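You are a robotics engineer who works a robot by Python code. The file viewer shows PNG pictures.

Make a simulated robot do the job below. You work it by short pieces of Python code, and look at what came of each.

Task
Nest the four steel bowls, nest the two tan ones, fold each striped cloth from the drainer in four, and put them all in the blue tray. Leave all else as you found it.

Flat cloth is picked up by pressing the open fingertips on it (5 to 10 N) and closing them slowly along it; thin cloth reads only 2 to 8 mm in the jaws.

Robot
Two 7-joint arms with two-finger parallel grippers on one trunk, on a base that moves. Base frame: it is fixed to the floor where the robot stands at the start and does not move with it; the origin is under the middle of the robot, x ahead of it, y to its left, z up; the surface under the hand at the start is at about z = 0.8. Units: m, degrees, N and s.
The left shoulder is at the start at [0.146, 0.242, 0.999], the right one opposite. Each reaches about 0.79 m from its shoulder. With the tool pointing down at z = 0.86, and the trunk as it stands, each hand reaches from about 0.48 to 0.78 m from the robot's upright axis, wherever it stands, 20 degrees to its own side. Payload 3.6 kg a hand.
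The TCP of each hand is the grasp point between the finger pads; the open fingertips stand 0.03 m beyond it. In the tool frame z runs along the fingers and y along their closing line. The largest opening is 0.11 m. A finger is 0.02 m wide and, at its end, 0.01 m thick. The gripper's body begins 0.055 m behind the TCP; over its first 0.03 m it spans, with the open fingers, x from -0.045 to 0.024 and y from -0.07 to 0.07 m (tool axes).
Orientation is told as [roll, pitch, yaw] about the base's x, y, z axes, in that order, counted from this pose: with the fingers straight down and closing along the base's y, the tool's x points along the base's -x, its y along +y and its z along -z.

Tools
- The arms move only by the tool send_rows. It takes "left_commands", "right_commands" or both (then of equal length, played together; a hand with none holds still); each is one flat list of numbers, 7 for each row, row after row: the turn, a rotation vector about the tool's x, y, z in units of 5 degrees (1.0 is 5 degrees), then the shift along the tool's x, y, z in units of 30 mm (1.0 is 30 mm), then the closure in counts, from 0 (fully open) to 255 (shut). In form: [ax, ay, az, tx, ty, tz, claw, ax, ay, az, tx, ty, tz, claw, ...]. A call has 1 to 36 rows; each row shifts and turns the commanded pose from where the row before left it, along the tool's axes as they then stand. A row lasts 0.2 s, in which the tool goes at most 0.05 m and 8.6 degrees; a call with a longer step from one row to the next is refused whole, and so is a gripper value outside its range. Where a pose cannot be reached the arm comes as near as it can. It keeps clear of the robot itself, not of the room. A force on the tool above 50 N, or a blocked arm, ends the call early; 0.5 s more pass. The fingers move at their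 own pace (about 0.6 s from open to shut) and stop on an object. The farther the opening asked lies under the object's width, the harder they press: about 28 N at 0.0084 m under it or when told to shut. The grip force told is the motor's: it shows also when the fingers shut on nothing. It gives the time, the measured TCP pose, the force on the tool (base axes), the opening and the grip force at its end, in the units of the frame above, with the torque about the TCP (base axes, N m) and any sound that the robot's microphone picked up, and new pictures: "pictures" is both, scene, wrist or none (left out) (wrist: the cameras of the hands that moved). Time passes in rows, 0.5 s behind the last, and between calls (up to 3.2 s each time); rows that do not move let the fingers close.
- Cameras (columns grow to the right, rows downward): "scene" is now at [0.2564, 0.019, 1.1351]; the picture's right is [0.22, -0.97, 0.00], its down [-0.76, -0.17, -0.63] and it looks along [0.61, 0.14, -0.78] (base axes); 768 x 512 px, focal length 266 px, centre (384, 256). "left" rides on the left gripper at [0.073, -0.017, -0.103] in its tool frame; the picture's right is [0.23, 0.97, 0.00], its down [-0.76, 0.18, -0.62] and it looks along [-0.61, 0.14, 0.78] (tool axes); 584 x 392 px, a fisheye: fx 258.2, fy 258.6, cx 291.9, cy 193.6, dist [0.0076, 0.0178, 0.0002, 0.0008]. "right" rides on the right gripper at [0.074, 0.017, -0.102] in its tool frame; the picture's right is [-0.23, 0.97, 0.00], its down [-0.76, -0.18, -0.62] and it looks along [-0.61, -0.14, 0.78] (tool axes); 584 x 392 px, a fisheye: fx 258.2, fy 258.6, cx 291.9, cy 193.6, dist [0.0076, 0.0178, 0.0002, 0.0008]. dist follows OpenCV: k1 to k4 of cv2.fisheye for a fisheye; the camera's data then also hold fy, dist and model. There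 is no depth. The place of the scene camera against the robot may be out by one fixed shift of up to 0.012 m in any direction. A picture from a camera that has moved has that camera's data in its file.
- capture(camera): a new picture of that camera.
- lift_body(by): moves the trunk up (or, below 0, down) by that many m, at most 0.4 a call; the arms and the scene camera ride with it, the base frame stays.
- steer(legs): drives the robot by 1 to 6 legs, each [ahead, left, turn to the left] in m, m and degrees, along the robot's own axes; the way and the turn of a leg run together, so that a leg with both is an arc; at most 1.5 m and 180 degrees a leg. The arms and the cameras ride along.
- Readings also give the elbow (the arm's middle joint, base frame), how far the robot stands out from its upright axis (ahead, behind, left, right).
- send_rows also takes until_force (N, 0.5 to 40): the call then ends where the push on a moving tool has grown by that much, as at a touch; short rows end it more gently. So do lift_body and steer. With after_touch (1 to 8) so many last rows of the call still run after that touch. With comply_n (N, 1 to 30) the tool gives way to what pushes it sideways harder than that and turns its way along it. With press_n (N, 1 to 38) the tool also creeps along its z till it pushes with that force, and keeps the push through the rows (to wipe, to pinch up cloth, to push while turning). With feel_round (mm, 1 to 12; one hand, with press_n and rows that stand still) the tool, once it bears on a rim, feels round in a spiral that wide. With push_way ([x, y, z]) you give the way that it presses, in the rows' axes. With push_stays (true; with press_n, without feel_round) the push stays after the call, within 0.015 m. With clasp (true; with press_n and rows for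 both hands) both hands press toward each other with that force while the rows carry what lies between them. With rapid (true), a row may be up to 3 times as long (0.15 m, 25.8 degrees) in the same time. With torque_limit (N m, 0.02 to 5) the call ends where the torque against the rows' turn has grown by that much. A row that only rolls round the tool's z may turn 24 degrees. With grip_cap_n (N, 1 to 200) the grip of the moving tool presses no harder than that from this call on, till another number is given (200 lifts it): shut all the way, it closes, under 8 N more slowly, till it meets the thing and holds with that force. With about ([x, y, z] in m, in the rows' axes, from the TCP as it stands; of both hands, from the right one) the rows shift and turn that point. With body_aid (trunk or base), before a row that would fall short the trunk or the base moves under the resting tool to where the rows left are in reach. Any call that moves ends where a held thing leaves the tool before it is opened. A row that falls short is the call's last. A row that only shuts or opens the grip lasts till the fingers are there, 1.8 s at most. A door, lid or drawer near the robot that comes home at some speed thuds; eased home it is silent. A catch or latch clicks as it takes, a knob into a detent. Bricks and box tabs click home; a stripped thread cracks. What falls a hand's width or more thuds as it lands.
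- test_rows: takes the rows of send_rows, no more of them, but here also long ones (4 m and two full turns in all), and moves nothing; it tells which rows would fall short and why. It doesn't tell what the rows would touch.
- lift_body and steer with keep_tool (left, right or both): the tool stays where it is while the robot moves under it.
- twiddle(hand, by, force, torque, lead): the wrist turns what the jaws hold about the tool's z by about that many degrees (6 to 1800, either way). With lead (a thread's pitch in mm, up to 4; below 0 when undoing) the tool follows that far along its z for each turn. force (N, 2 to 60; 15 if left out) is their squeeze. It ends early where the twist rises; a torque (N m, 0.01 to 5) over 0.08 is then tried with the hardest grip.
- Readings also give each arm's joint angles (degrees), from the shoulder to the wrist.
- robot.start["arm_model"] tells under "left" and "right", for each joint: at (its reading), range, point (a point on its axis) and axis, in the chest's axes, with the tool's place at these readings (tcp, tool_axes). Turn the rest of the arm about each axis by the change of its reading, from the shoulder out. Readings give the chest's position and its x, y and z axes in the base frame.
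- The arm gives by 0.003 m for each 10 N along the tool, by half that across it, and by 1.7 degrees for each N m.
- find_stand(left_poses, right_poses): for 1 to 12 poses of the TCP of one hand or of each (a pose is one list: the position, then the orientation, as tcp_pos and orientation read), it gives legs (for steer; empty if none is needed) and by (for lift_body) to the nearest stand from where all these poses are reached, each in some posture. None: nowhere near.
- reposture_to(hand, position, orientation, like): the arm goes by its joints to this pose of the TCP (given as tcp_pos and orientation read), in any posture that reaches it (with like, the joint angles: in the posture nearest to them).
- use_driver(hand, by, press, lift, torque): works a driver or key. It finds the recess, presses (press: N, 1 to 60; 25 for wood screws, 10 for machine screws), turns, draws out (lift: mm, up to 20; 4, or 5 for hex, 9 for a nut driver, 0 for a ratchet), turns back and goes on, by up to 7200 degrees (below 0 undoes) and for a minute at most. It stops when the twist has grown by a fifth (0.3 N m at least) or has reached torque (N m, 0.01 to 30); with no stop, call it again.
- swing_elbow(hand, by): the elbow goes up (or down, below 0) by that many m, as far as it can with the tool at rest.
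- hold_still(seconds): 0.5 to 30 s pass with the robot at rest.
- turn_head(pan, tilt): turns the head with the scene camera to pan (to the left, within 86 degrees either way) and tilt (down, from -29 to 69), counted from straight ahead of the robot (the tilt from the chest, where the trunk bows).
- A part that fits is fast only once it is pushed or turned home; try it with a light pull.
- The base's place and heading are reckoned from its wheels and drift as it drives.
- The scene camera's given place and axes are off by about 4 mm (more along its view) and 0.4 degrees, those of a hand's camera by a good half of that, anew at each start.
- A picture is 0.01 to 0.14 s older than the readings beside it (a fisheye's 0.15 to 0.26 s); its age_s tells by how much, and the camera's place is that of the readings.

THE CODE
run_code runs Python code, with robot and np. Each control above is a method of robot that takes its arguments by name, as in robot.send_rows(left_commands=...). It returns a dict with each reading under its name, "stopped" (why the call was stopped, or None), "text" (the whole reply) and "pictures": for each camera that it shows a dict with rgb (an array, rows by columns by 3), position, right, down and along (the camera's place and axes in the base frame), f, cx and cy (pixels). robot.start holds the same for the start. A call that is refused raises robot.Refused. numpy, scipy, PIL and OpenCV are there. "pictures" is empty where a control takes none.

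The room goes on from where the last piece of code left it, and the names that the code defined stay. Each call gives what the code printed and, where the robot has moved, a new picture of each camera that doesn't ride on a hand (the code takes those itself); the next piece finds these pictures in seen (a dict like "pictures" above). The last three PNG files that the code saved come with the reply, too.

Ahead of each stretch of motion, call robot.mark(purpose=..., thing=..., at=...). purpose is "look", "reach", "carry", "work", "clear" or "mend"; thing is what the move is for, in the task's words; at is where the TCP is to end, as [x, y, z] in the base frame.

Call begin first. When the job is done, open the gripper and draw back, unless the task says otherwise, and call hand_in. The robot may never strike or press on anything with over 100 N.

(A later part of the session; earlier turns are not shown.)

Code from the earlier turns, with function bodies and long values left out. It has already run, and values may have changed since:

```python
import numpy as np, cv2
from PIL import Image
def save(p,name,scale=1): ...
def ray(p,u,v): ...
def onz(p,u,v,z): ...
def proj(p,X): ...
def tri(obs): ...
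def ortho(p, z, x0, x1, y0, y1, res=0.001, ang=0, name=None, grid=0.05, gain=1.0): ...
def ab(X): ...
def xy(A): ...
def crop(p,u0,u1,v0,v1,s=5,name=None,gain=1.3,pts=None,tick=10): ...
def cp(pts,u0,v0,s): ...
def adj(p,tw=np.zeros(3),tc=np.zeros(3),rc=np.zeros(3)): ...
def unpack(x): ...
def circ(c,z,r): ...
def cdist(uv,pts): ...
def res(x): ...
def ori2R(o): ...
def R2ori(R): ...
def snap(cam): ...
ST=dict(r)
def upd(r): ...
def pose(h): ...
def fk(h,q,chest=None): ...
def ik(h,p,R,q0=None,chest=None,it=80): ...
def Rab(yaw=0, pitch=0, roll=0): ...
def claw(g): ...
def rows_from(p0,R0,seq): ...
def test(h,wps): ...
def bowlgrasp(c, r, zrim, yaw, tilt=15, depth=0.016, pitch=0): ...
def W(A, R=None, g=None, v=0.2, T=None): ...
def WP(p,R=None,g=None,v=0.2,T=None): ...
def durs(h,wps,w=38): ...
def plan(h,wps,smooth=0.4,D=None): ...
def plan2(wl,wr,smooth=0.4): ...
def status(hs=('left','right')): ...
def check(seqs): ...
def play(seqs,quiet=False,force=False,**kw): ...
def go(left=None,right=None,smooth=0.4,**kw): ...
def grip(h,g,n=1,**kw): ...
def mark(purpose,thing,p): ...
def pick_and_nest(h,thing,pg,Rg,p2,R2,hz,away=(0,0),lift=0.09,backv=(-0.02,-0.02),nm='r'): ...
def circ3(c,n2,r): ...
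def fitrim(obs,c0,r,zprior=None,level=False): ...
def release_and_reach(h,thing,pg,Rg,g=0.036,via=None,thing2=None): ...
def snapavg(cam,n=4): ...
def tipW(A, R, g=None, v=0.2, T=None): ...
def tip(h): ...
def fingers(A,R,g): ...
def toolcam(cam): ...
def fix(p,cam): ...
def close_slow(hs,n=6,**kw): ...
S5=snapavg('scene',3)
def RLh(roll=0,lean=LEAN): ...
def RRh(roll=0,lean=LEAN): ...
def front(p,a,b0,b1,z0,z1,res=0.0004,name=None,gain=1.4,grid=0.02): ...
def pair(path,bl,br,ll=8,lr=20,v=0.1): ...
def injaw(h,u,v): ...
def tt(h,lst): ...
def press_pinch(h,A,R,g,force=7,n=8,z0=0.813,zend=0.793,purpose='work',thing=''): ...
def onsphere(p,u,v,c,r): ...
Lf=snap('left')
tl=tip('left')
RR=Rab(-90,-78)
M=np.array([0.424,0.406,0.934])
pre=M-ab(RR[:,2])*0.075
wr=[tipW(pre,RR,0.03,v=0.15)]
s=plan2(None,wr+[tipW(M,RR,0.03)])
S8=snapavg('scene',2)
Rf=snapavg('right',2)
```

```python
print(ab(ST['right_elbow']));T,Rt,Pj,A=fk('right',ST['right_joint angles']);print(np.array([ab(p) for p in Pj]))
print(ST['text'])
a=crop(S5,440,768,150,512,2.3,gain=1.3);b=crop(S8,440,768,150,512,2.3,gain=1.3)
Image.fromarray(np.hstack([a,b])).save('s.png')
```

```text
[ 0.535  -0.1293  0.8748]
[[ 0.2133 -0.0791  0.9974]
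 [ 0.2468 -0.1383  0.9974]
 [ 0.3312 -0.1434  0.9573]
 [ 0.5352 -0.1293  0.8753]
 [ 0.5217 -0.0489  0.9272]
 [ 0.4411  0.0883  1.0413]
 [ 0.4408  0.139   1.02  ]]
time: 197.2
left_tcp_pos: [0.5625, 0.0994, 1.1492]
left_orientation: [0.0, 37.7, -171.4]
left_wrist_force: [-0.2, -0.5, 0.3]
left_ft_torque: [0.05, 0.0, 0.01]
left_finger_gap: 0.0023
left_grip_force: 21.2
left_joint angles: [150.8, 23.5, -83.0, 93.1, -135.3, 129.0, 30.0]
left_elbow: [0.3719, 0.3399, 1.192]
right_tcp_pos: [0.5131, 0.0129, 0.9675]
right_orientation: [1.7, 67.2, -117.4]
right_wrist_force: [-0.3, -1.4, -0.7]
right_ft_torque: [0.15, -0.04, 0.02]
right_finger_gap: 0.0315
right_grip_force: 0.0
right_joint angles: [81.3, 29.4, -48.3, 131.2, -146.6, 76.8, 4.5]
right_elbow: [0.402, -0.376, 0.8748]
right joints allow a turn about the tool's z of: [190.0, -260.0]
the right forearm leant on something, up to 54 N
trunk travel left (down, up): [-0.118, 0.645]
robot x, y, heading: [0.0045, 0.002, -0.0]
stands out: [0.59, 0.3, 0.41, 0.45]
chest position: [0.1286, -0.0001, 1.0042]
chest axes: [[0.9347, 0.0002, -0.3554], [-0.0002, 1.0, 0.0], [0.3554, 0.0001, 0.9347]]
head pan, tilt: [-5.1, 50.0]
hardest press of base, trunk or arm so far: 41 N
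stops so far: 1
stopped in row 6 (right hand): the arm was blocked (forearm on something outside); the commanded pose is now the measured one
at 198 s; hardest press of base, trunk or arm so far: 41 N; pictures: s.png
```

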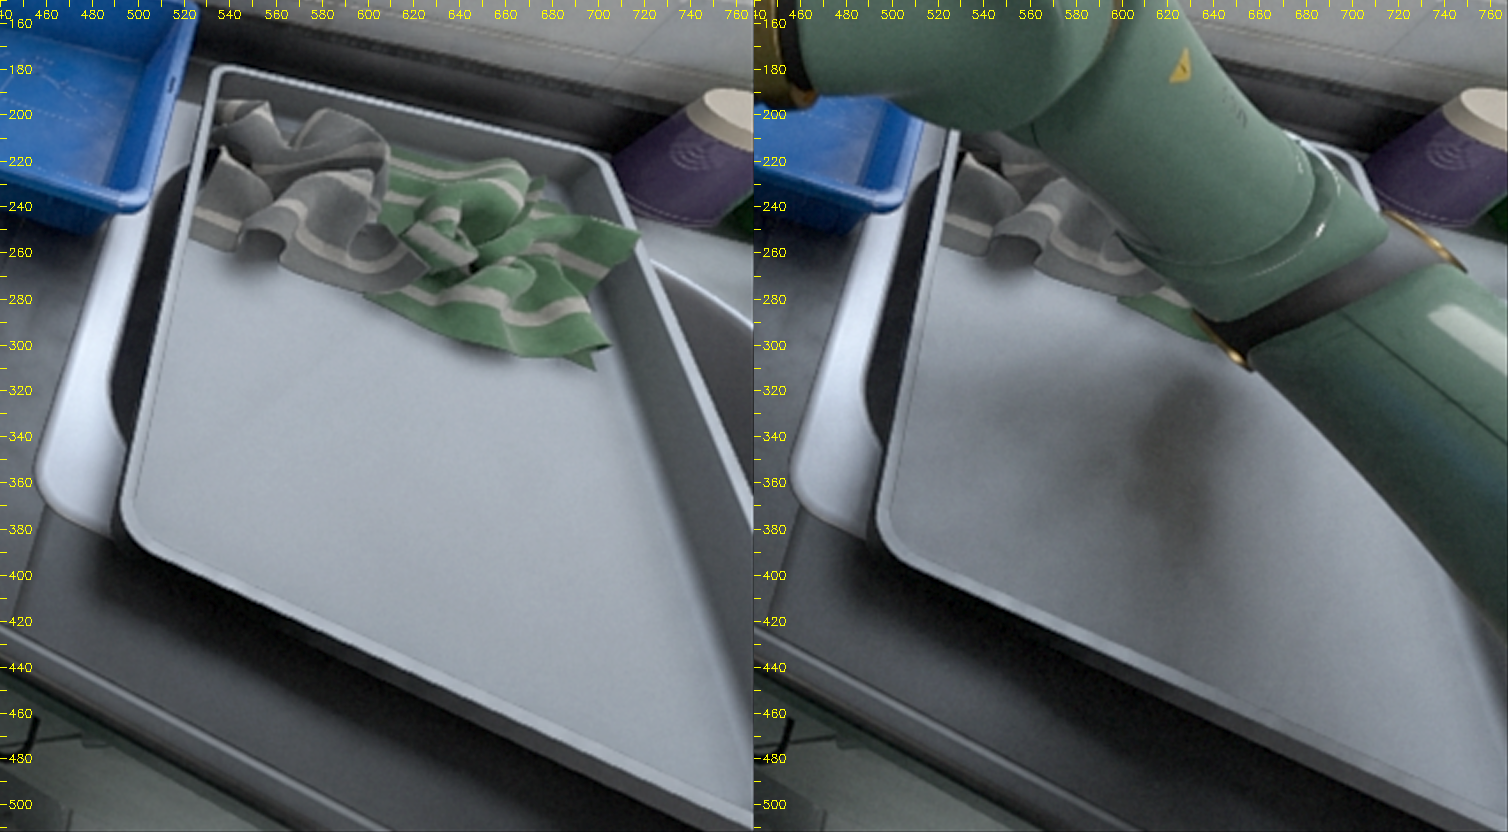

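```python
def swivel(h,p,R,q0,steps=range(-60,61,10)):
    out=[]
    for sgn in (1,-1):
        q,e=ik(h,p,R,q0)
        for i in range(14):
            T,Rt,P,A=fk(h,q);out.append((P[3][2],np.round(q),e))
            J=np.vstack([np.cross(A,T-P).T,0.2*A.T]);n=np.linalg.svd(J)[2][-1]
            dz=sum(n[k]*np.cross(A[k],P[3]-P[k])[2] for k in range(3));n=n*np.sign(dz)*sgn
            q,e=ik(h,p,R,q+12*n)
            if e>2e-3:break
    return sorted(out,key=lambda o:o[0])
for nm,(p,R) in dict(now=pose('right'),M78=(xy(M)-0.03*RR[:,2],RR),M68=(xy(M)-0.03*Rab(-90,-68)[:,2],Rab(-90,-68))).items():
    print(nm)
    for z,q,e in swivel('right',p,R,ST['right_joint angles'])[::2]:print('  %.3f'%z,q)
def simelbow(h,seq):
    q=np.array(ST[h+'_joint angles'],float);o=[]
    for p,R,g in seq:
        q,e=ik(h,p,R,q);o.append(fk(h,q)[2][3][2])
    return np.round(o,2),np.round(q)
```

```text
now
  0.797 [  66.   11.  -30.  131. -162.  102.  -21.]
  0.797 [  66.   11.  -30.  131. -162.  102.  -21.]
  0.797 [  66.   11.  -30.  131. -162.  102.  -21.]
  0.797 [  66.   11.  -30.  131. -162.  102.  -21.]
  0.797 [  66.   11.  -30.  131. -162.  102.  -21.]
  0.814 [  69.   17.  -34.  131. -157.   95.  -14.]
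  0.853 [  77.   25.  -43.  131. -150.   83.   -1.]
  0.875 [  81.   29.  -48.  131. -147.   77.    4.]
  0.924 [  92.   36.  -60.  131. -142.   65.   16.]
  0.974 [ 104.   40.  -73.  131. -140.   54.   27.]
  1.022 [ 116.   42.  -86.  131. -140.   45.   39.]
  1.068 [ 128.   41.  -99.  131. -143.   36.   53.]
  1.108 [ 138.   39. -110.  131. -150.   29.   68.]
  1.140 [ 146.   36. -119.  131. -161.   25.   85.]
M78
  0.819 [  73.   10.  -53.  114. -162.   61.    4.]
  0.820 [  73.   11.  -53.  114. -162.   61.    5.]
  0.820 [  73.   11.  -53.  114. -162.   61.    5.]
  0.820 [  73.   11.  -53.  114. -162.   61.    5.]
  0.820 [  73.   11.  -53.  114. -162.   61.    5.]
  0.820 [  73.   11.  -53.  114. -162.   61.    5.]
  0.820 [  73.   11.  -53.  114. -162.   61.    5.]
  0.826 [  74.   12.  -55.  114. -162.   60.    7.]
  0.872 [  84.   17.  -66.  114. -162.   52.   23.]
  0.886 [  87.   18.  -69.  114. -162.   50.   28.]
  0.886 [  87.   18.  -69.  114. -162.   50.   28.]
  0.886 [  87.   18.  -69.  114. -162.   50.   28.]
  0.886 [  87.   18.  -69.  114. -162.   50.   28.]
  0.886 [  87.   18.  -69.  114. -162.   50.   28.]
M68
  0.835 [  76.    6.  -50.  112. -162.   79.   -5.]
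  0.835 [  76.    6.  -50.  112. -162.   79.   -5.]
  0.835 [  76.    6.  -50.  112. -162.   79.   -5.]
  0.835 [  76.    6.  -50.  112. -162.   79.   -5.]
  0.835 [  76.    6.  -50.  112. -162.   79.   -5.]
  0.835 [  76.    6.  -50.  112. -162.   79.   -5.]
  0.845 [  78.    8.  -52.  112. -160.   77.   -1.]
  0.867 [  83.   11.  -57.  112. -157.   71.    6.]
  0.916 [  93.   16.  -68.  112. -152.   61.   20.]
  0.969 [ 105.   19.  -80.  112. -150.   52.   34.]
  1.022 [ 116.   20.  -92.  112. -151.   43.   49.]
  1.070 [ 126.   19. -102.  112. -155.   35.   66.]
  1.107 [ 134.   17. -111.  112. -162.   30.   83.]
  1.107 [ 134.   17. -111.  112. -162.   30.   83.]
at 198 s; hardest press of base, trunk or arm so far: 41 N; pictures: none, as the robot has not moved
```

```python
mark('mend','right elbow clear of the drainer',pose('right')[0])
r=upd(robot.swing_elbow(hand='right',by=0.16));print(r['stopped'],ab(ST['right_elbow']));status(['right'])
def status(hs=('left','right')):
    for h in hs:
        p,R=pose(h);print(h,'tips',tip(h),'ori',ST[h+'_orientation'],'F',ST[h+'_wrist_force'],'gap',ST[h+'_finger_gap'],'grip',ST[h+'_grip_force'],'q',ST[h+'_joint angles'],'elbow',ab(ST[h+'_elbow']))
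S8=snapavg('scene',2);Rf=snapavg('right',2)
crop(Rf,170,420,0,200,5,'r.png');crop(S8,180,400,60,280,4.5,'s.png')
```

```text
None [ 0.5558 -0.1762  1.0308]
right ab [0.441  0.2644 0.9676] ori [1.4, 67.1, -117.7] F [-0.5, -1.4, -1.2] gap 0.0315 grip 0.1 q [118.5, 41.7, -88.4, 131.2, -140.0, 43.1, 41.4]
at 200 s; hardest press of base, trunk or arm so far: 41 N; pictures: scene, r.png, s.png
```

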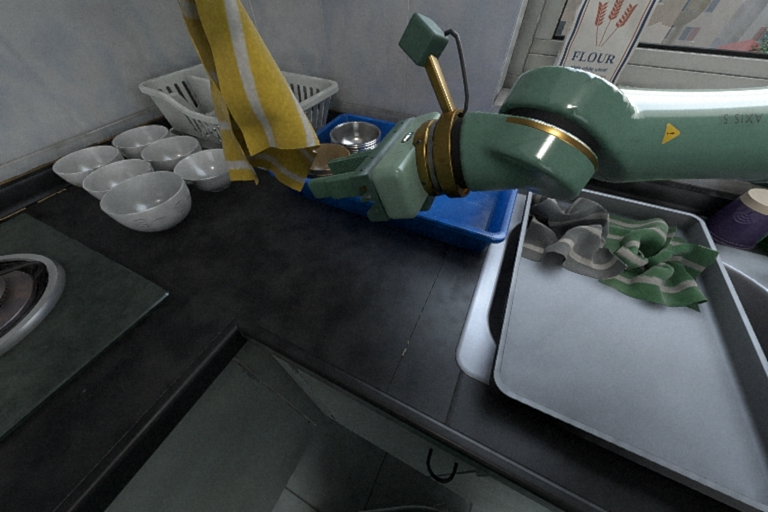

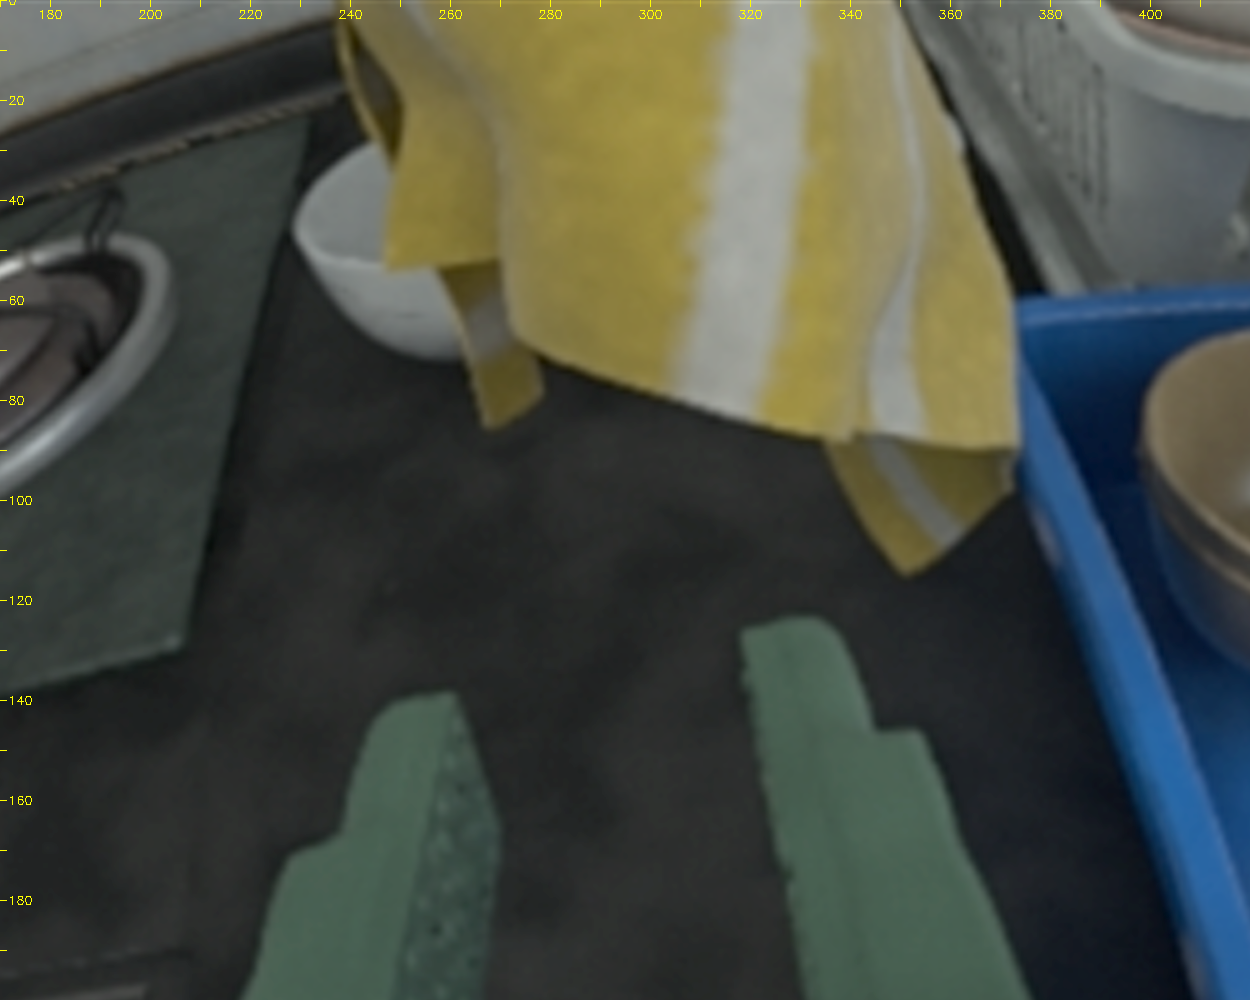

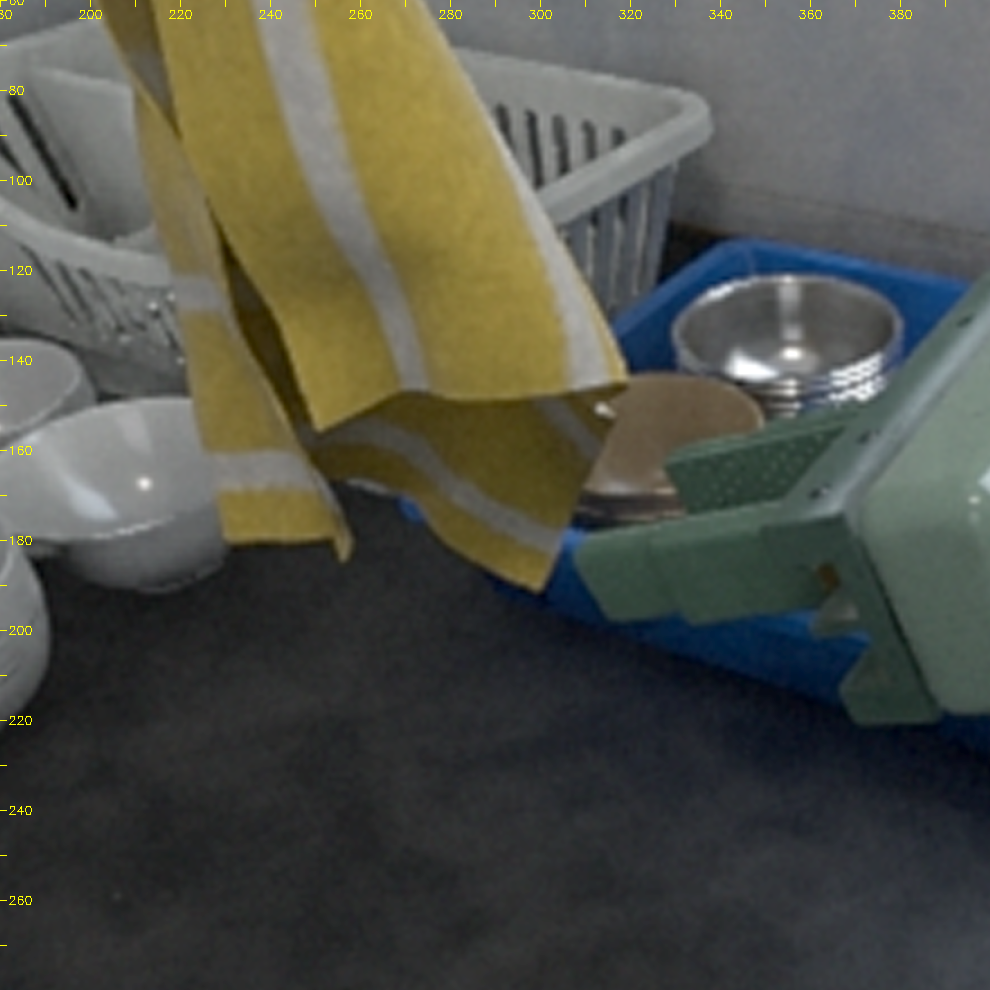

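```python
C2,e=tri([(S8,257,184.5),(Rf,267.5,86)]);C2=ab(C2);print(C2,e)
for o in [[(S8,250.5,155),(Rf,247,53.5)],[(S8,268,147),(Rf,270,52)]]:
    X,e=tri(o);print(ab(X),e)
RR=Rab(-92,-64)
wr=[tipW(C2+[0.004,-0.025,0.005],RR,0.028,v=0.1)]
s=plan2(None,wr);print(check(s),simelbow('right',s['right']))
mark('reach','yellow striped cloth',wr[-1]['p'])
play(s)
S8=snapavg('scene',2);Rf=snapavg('right',2)
crop(Rf,170,420,0,200,5,'r.png');crop(S8,200,340,110,240,7,'s.png')
```

```text
[0.4204 0.3869 0.931 ] [array([-1.4, -1.5]), array([0.6, 2.5])]
[0.417  0.3709 0.9775] [array([-1.4, -2.1]), array([0.6, 3.2])]
[0.4352 0.3595 0.9804] [array([-1.2, -1.8]), array([0.6, 3. ])]
every row is in reach (array([1.03, 1.03, 1.03, 1.03, 1.03, 1.03]), array([ 117.,   26.,  -90.,  120., -147.,   51.,   46.]))
right tips [0.4237 0.3614 0.9365] ori [-0.1, 64.3, -121.6] F [-0.1, -1.5, -0.6] gap 0.0286 grip 0.0 q [117.0, 26.1, -89.2, 120.9, -147.8, 50.8, 46.1] elbow [ 0.5549 -0.0917  1.0281]
  rows 6 err [-0.0009 -0.0001  0.0003] 0.3 chest [0.1291, -0.0003, 1.0031]
at 201 s; hardest press of base, trunk or arm so far: 41 N; pictures: scene, r.png, s.png
```

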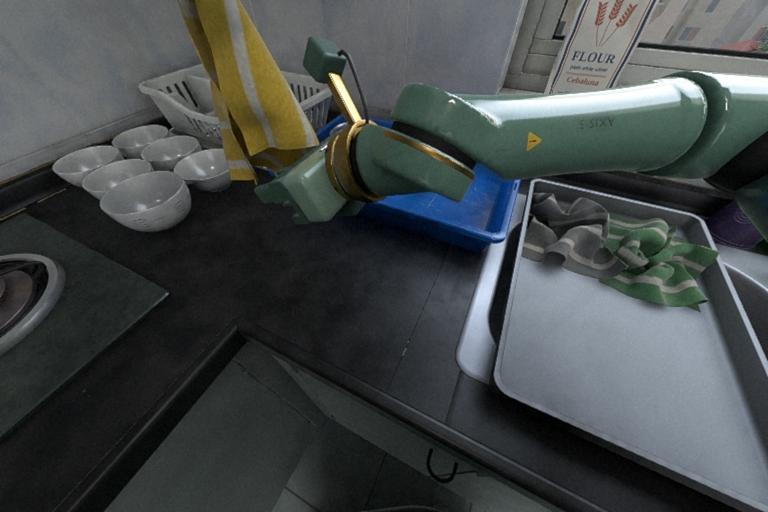

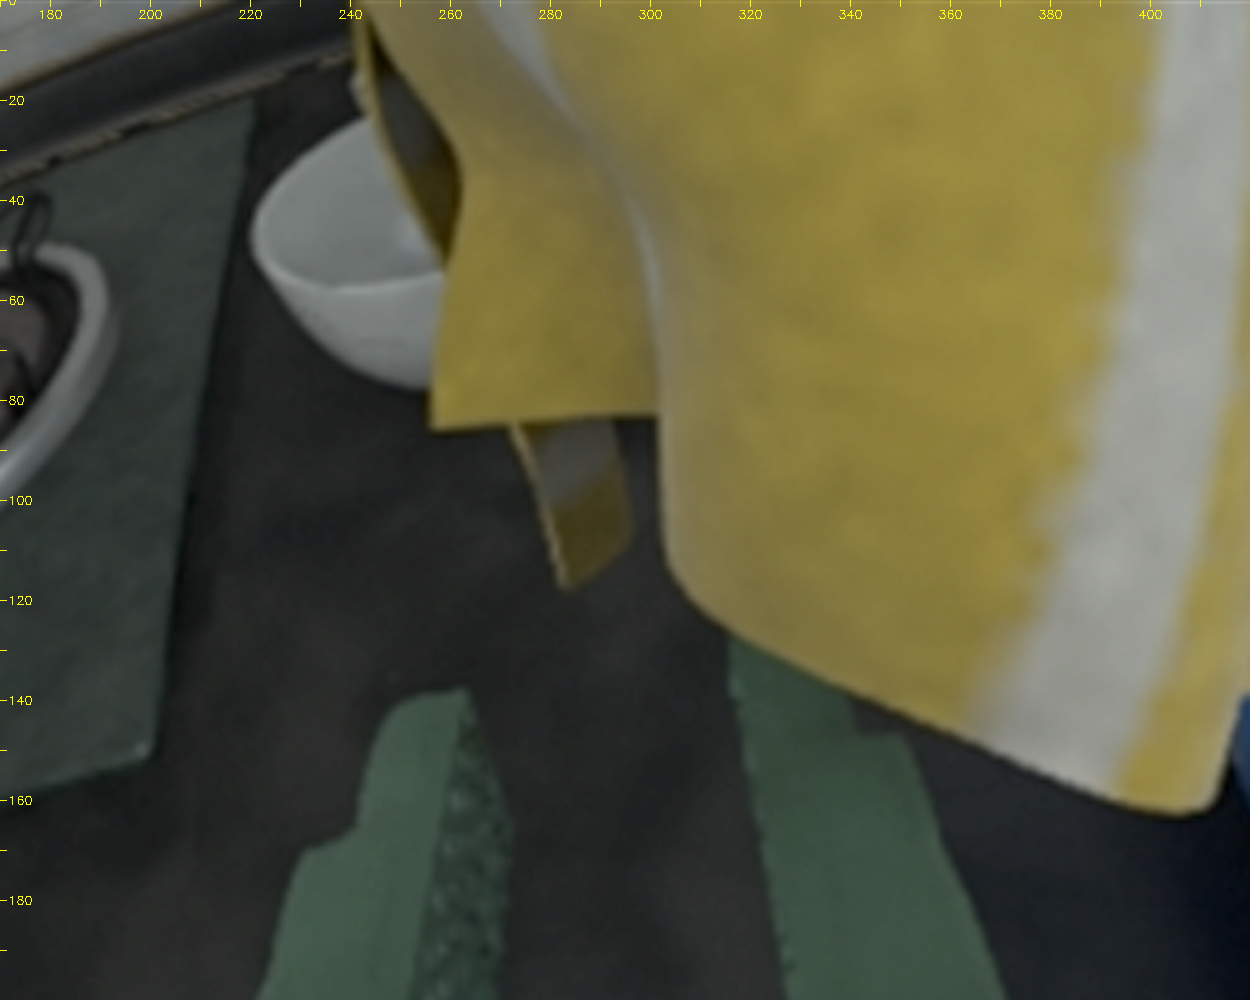

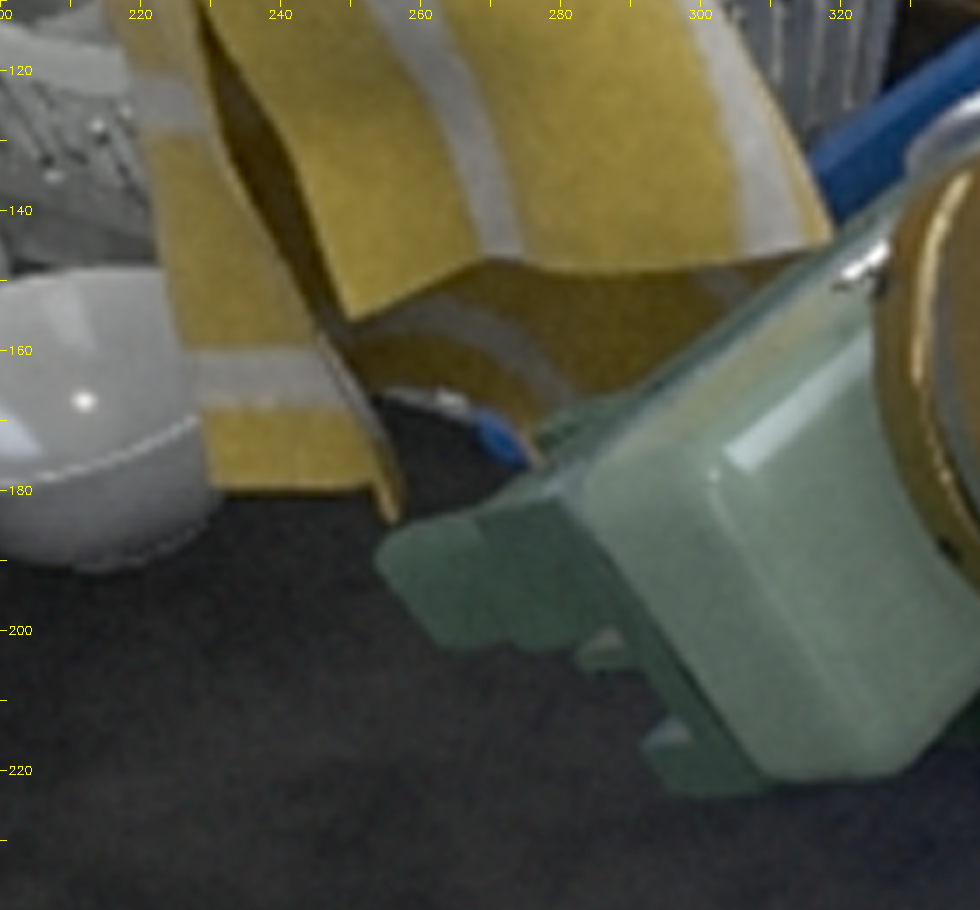

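```python
C2,e=tri([(S8,256,184.5),(Rf,283,118)]);C2=ab(C2);print(C2,e)
M=C2+[0.003,0.023,0.002]
wr=[tipW(M,RR,0.028,v=0.07)]
s=plan2(None,wr);print(check(s),simelbow('right',s['right']))
mark('reach','yellow striped cloth',wr[-1]['p'])
play(s,quiet=True)
Rf0=snap('right');S80=snap('scene')
close_slow('right',2)
S8=snap('scene');Rf=snap('right')
Image.fromarray(np.hstack([crop(Rf0,200,380,40,220,4),crop(Rf,200,380,40,220,4)])).save('r.png')
Image.fromarray(np.hstack([crop(S80,200,340,110,240,5),crop(S8,200,340,110,240,5)])).save('s.png')
```

```text
[0.4202 0.3898 0.9297] [array([-1.9, -1.2]), array([1.9, 3.4])]
every row is in reach (array([1.03, 1.03, 1.03, 1.03, 1.03, 1.03]), array([ 116.,   17.,  -90.,  110., -146.,   49.,   45.]))
right tips [0.424  0.4127 0.9312] ori [-0.1, 63.8, -121.7] F [-0.3, -1.1, -0.6] gap 0.0019 grip 27.8 q [116.7, 17.3, -90.3, 109.8, -145.9, 48.4, 44.7] elbow [ 0.5437 -0.0453  1.0289]
at 209 s; hardest press of base, trunk or arm so far: 41 N; pictures: scene, r.png, s.png
```

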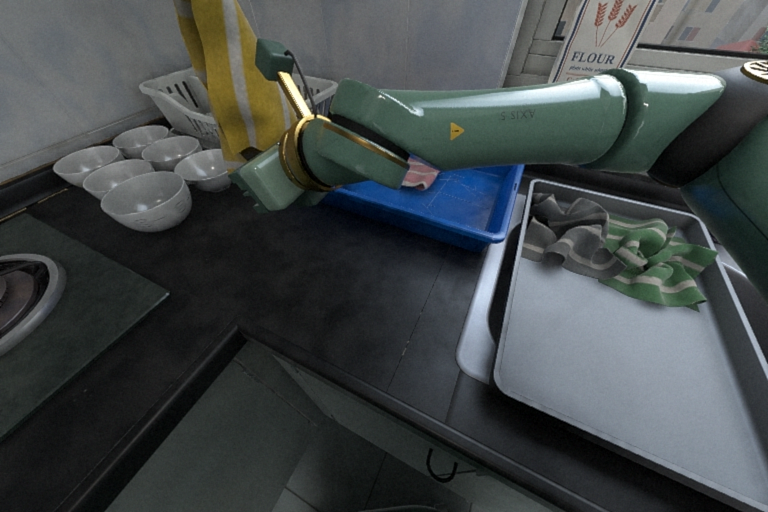

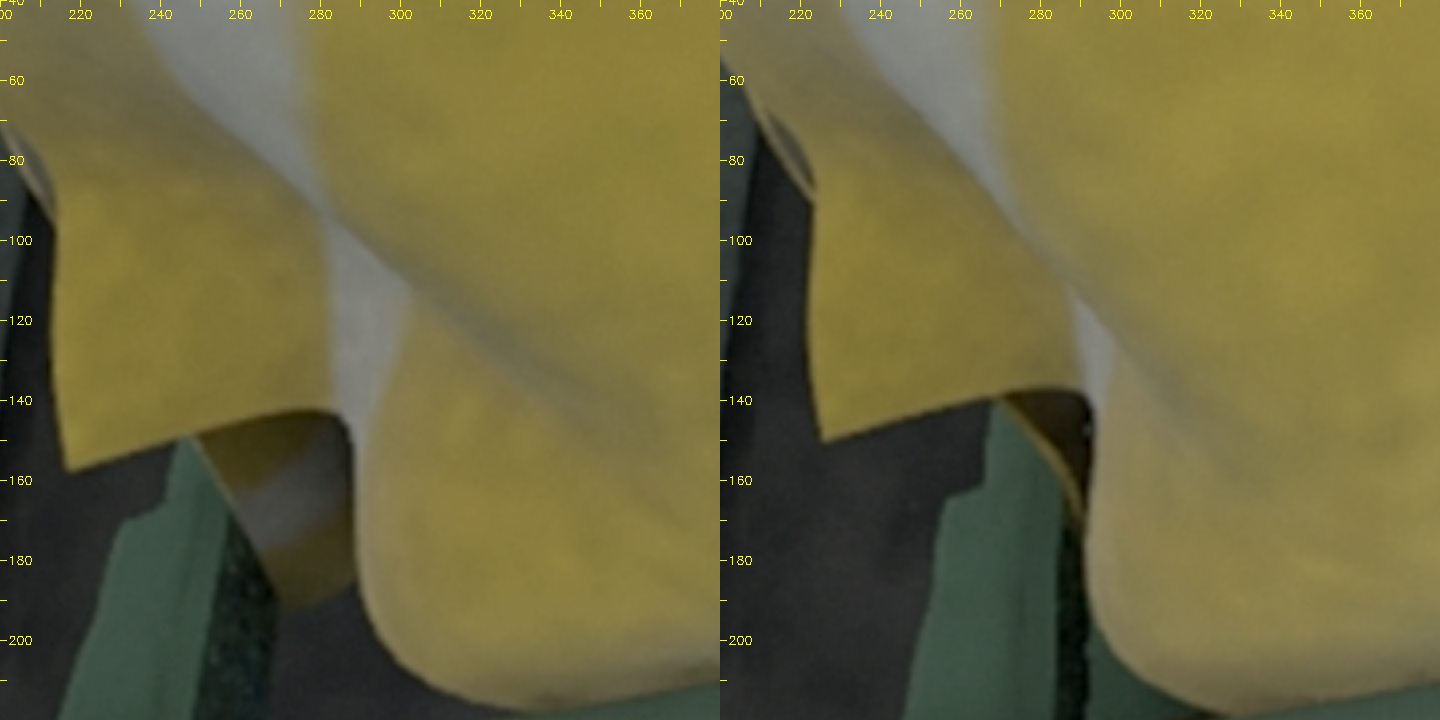

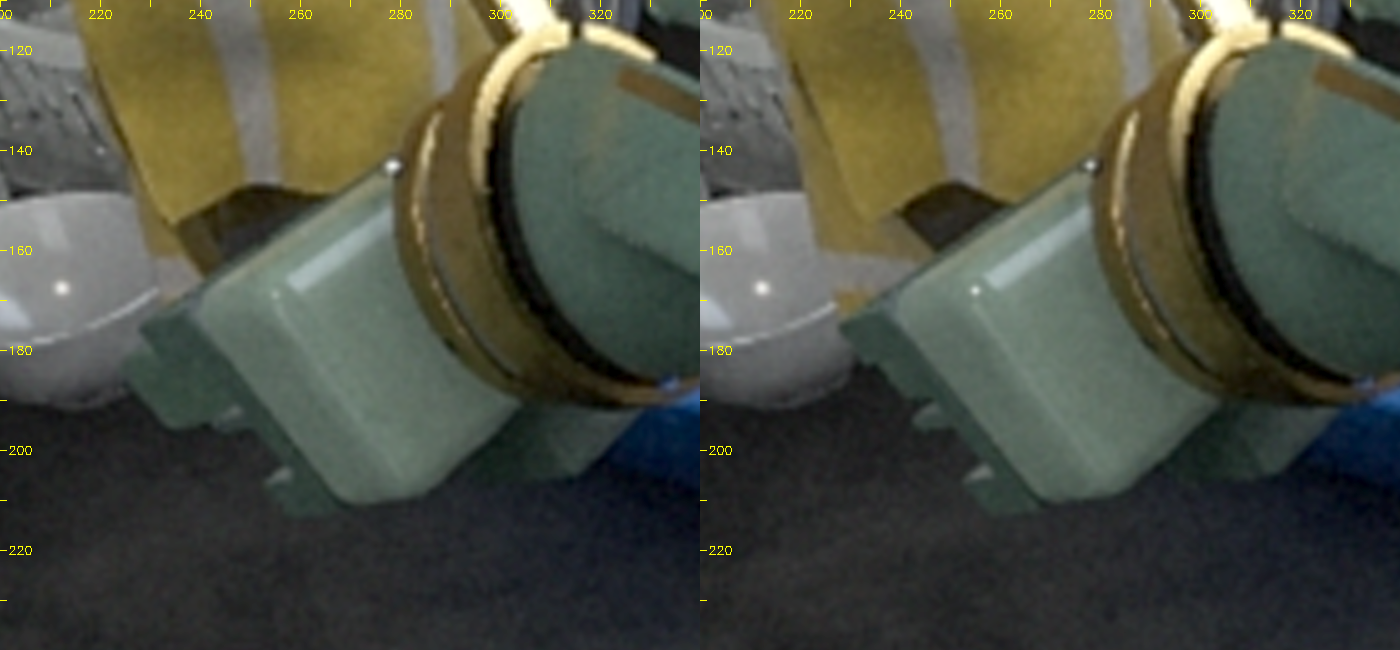

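```python
wl=[tipW((0.452,0.40,1.10),Rab(255,-25),v=0.12),tipW((0.44,0.395,1.06),Rab(295,-10),v=0.12),tipW((0.42,0.372,1.02),Rab(335,0),v=0.12)]
wr=[tipW((0.412,0.345,0.96),Rab(-91,-55),v=0.12),tipW((0.412,0.255,0.995),Rab(-90,-38),v=0.12),tipW((0.42,0.195,1.02),RRh(),v=0.12)]
s=plan2(wl,wr);print(check(s),len(s['left']),simelbow('right',s['right']),simelbow('left',s['left']))
print([round(float(np.linalg.norm(a[0]+0.03*a[1][:,2]-b[0]-0.03*b[1][:,2])),3) for a,b in zip(s['left'],s['right'])])
mark('work','yellow striped cloth',wl[-1]['p'])
play(s)
S8=snap('scene');Lf=snap('left');Rf=snap('right')
crop(S8,150,480,40,340,4,'s.png');Image.fromarray(np.hstack([crop(Lf,130,470,0,240,2.3),crop(Rf,120,460,0,240,2.3)])).save('l.png')
```

```text
every row is in reach 19 (array([1.03, 1.04, 1.05, 1.06, 1.07, 1.08, 1.09, 1.1 , 1.11, 1.12, 1.13, 1.13, 1.14, 1.15, 1.16, 1.16, 1.17, 1.17, 1.18]), array([150.,  32., -90., 112., -86.,  93.,  -6.])) (array([1.19, 1.19, 1.2 , 1.2 , 1.2 , 1.2 , 1.2 , 1.2 , 1.19, 1.19, 1.18, 1.17, 1.16, 1.15, 1.14, 1.13, 1.11, 1.1 , 1.1 ]), array([ 129.,   23.,  -70.,   84., -147.,  162.,  121.]))
[0.197, 0.188, 0.177, 0.168, 0.162, 0.156, 0.152, 0.148, 0.146, 0.146, 0.149, 0.154, 0.157, 0.159, 0.162, 0.166, 0.171, 0.175, 0.177]
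left tips [0.4201 0.3728 1.0205] ori [-0.4, 0.1, -54.6] F [-0.1, 0.3, 0.4] gap 0.0023 grip 21.5 q [136.6, 24.8, -81.5, 83.4, -124.1, 143.9, 133.3] elbow [0.1875 0.5035 1.129 ]
right tips [0.4201 0.1949 1.0192] ori [0.2, 20.0, -119.4] F [-0.3, -0.1, -0.8] gap 0.0019 grip 27.5 q [149.8, 31.7, -88.9, 111.8, -87.1, 94.0, -5.6] elbow [ 0.5054 -0.1518  1.1731]
  rows 19 err [0.0007 0.0007 0.0005] 0.4 chest [0.1291, 0.0001, 1.0031]
  rows 19 err [-0.     -0.0001 -0.0008] 0.2 chest [0.1291, 0.0001, 1.0031]
at 215 s; hardest press of base, trunk or arm so far: 41 N; pictures: scene, s.png, l.png
```

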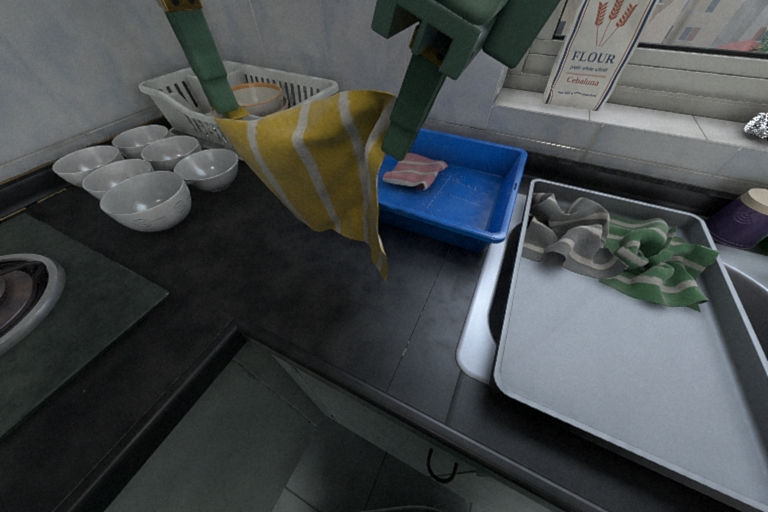

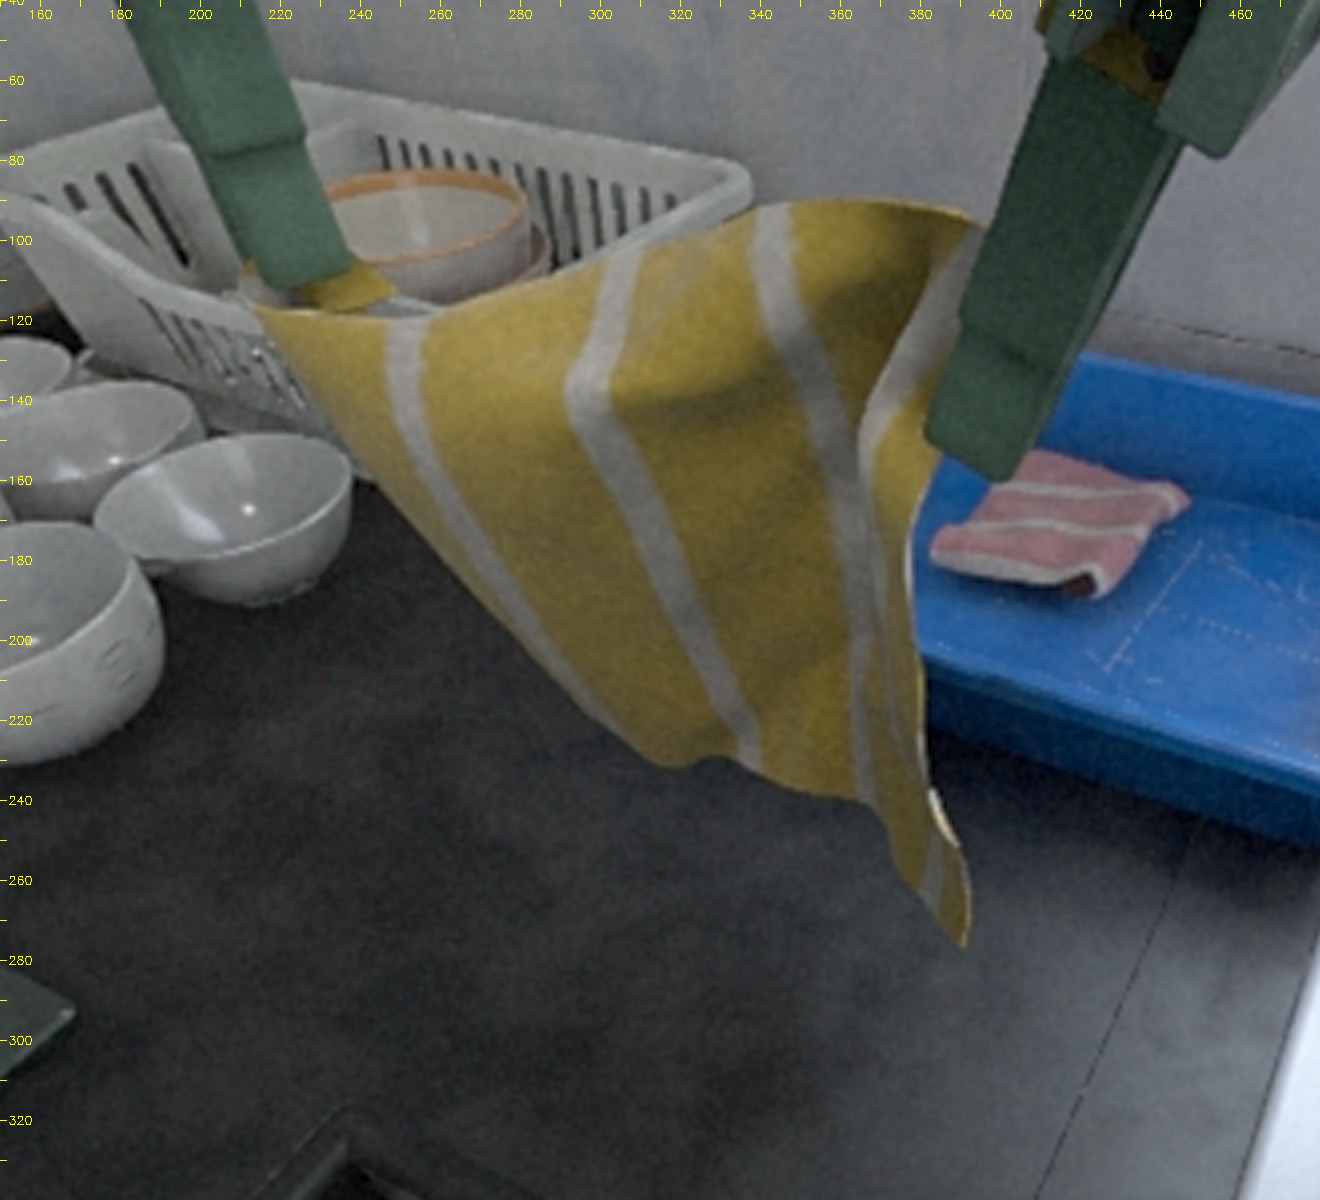

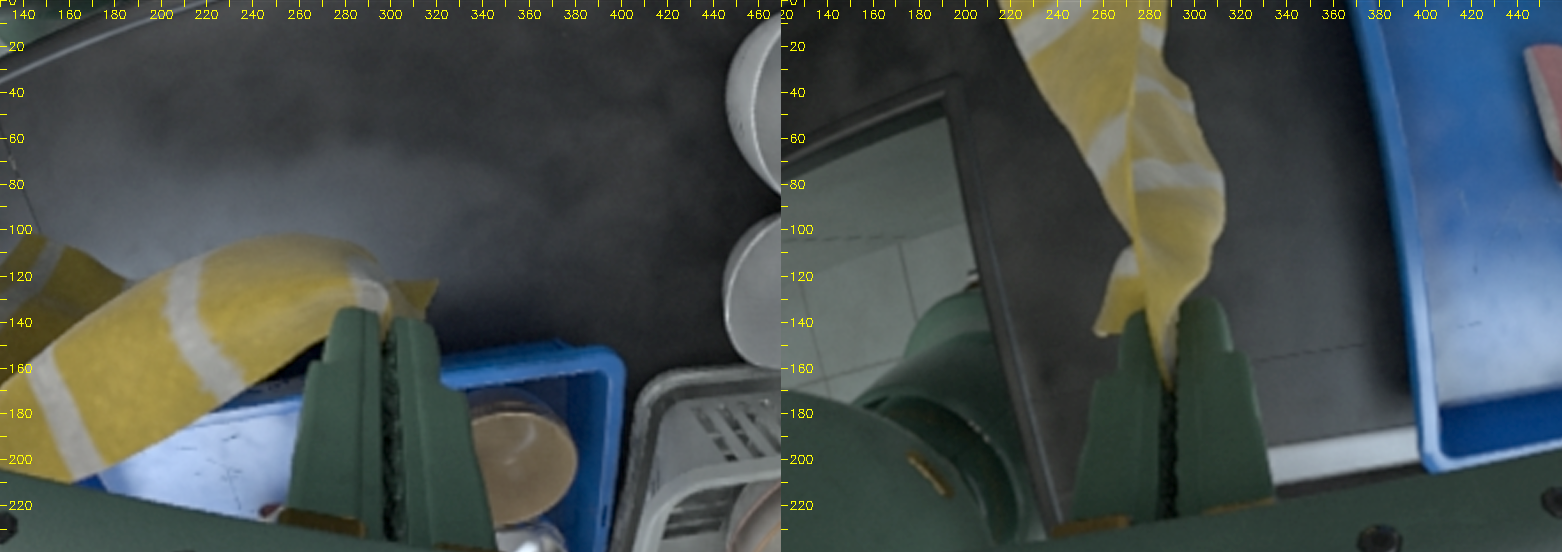

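```python
wl=[tipW((0.42,0.345,0.99),Rab(325,0,-15),v=0.12)]
wr=[tipW((0.42,0.20,1.10),Rab(-90,10),v=0.12)]
s=plan2(wl,wr);print(check(s),len(s['left']),simelbow('right',s['right']),simelbow('left',s['left']))
mark('mend','yellow striped cloth, twisted corner',wl[-1]['p'])
play(s,quiet=True)
R=pose('left')[1];t=tip('left')
RL=Rab(90,-66)
wl=[tipW(t,R,0.025,T=0.4),tipW((0.41,0.42,1.02),Rab(290,0),0.03,v=0.15),tipW((0.40,0.43,1.02),Rab(200,-15),0.03,v=0.15),tipW((0.40,0.40,0.99),Rab(130,-40),0.03,v=0.15),tipW((0.41,0.36,0.96),RL,0.03,v=0.15)]
D=durs('left',wl,w=42)
sl=plan('left',wl,0.2,D);print(len(sl),simelbow('left',sl))
mark('reach','yellow striped cloth',wl[-1]['p'])
play({'left':sl})
```

```text
every row is in reach 6 (array([1.18, 1.2 , 1.22, 1.23, 1.25, 1.25]), array([ 166.,    4., -109.,   71.,  -88.,  140.,  -53.])) (array([1.13, 1.12, 1.11, 1.1 , 1.1 , 1.1 ]), array([ 129.,   23.,  -80.,   79., -116.,  143.,  125.]))
33 (array([1.1 , 1.1 , 1.1 , 1.12, 1.13, 1.13, 1.14, 1.14, 1.14, 1.15, 1.15, 1.15, 1.15, 1.15, 1.15, 1.15, 1.14, 1.14, 1.13, 1.12, 1.11, 1.09, 1.08, 1.07, 1.06,
       1.05, 1.04, 1.03, 1.02, 1.01, 1.  , 0.99, 0.99]), array([ 106.,   43.,  -73.,   82.,  -64.,  107., -109.]))
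left tips [0.4093 0.3593 0.9598] ori [0.4, 65.8, 60.8] F [0.0, -0.5, -0.3] gap 0.0286 grip 0.1 q [106.4, 43.3, -73.2, 82.3, -64.5, 106.7, -108.3] elbow [0.1269 0.5714 0.9871]
  rows 33 err [-0.0009 -0.0003 -0.0001] 0.3 chest [0.1284, 0.0001, 1.0045]
at 226 s; hardest press of base, trunk or arm so far: 41 N; pictures: scene
```

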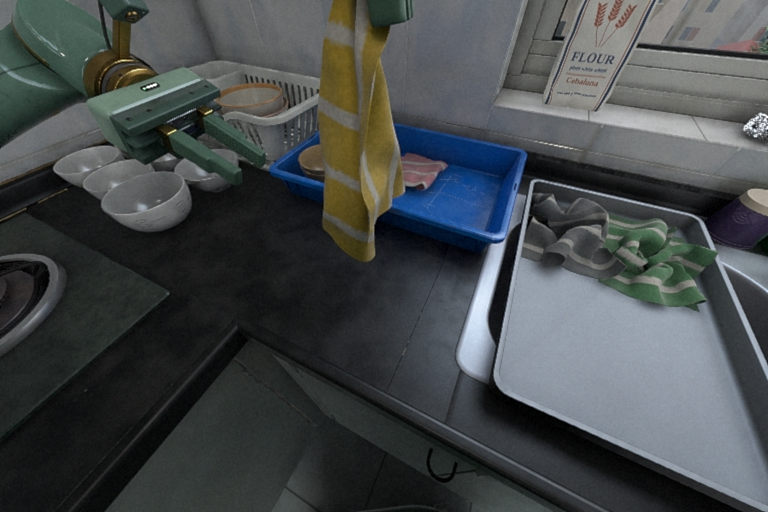

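```python
_play=play
def play(seqs,**kw):
    for h,s in seqs.items():
        z,q=simelbow(h,s)
        if z.min()<0.965: raise RuntimeError('%s elbow would sink to %.2f'%(h,z.min()))
    return _play(seqs,**kw)
S8=snapavg('scene',2);Lf=snapavg('left',2);Rf=snap('right')
crop(S8,280,460,40,290,4.5,'s.png');crop(Lf,180,400,0,170,5,'l.png');crop(Rf,180,400,0,200,4,'r.png')
```

```text
at 226 s; hardest press of base, trunk or arm so far: 41 N; pictures: s.png, l.png, r.png
```

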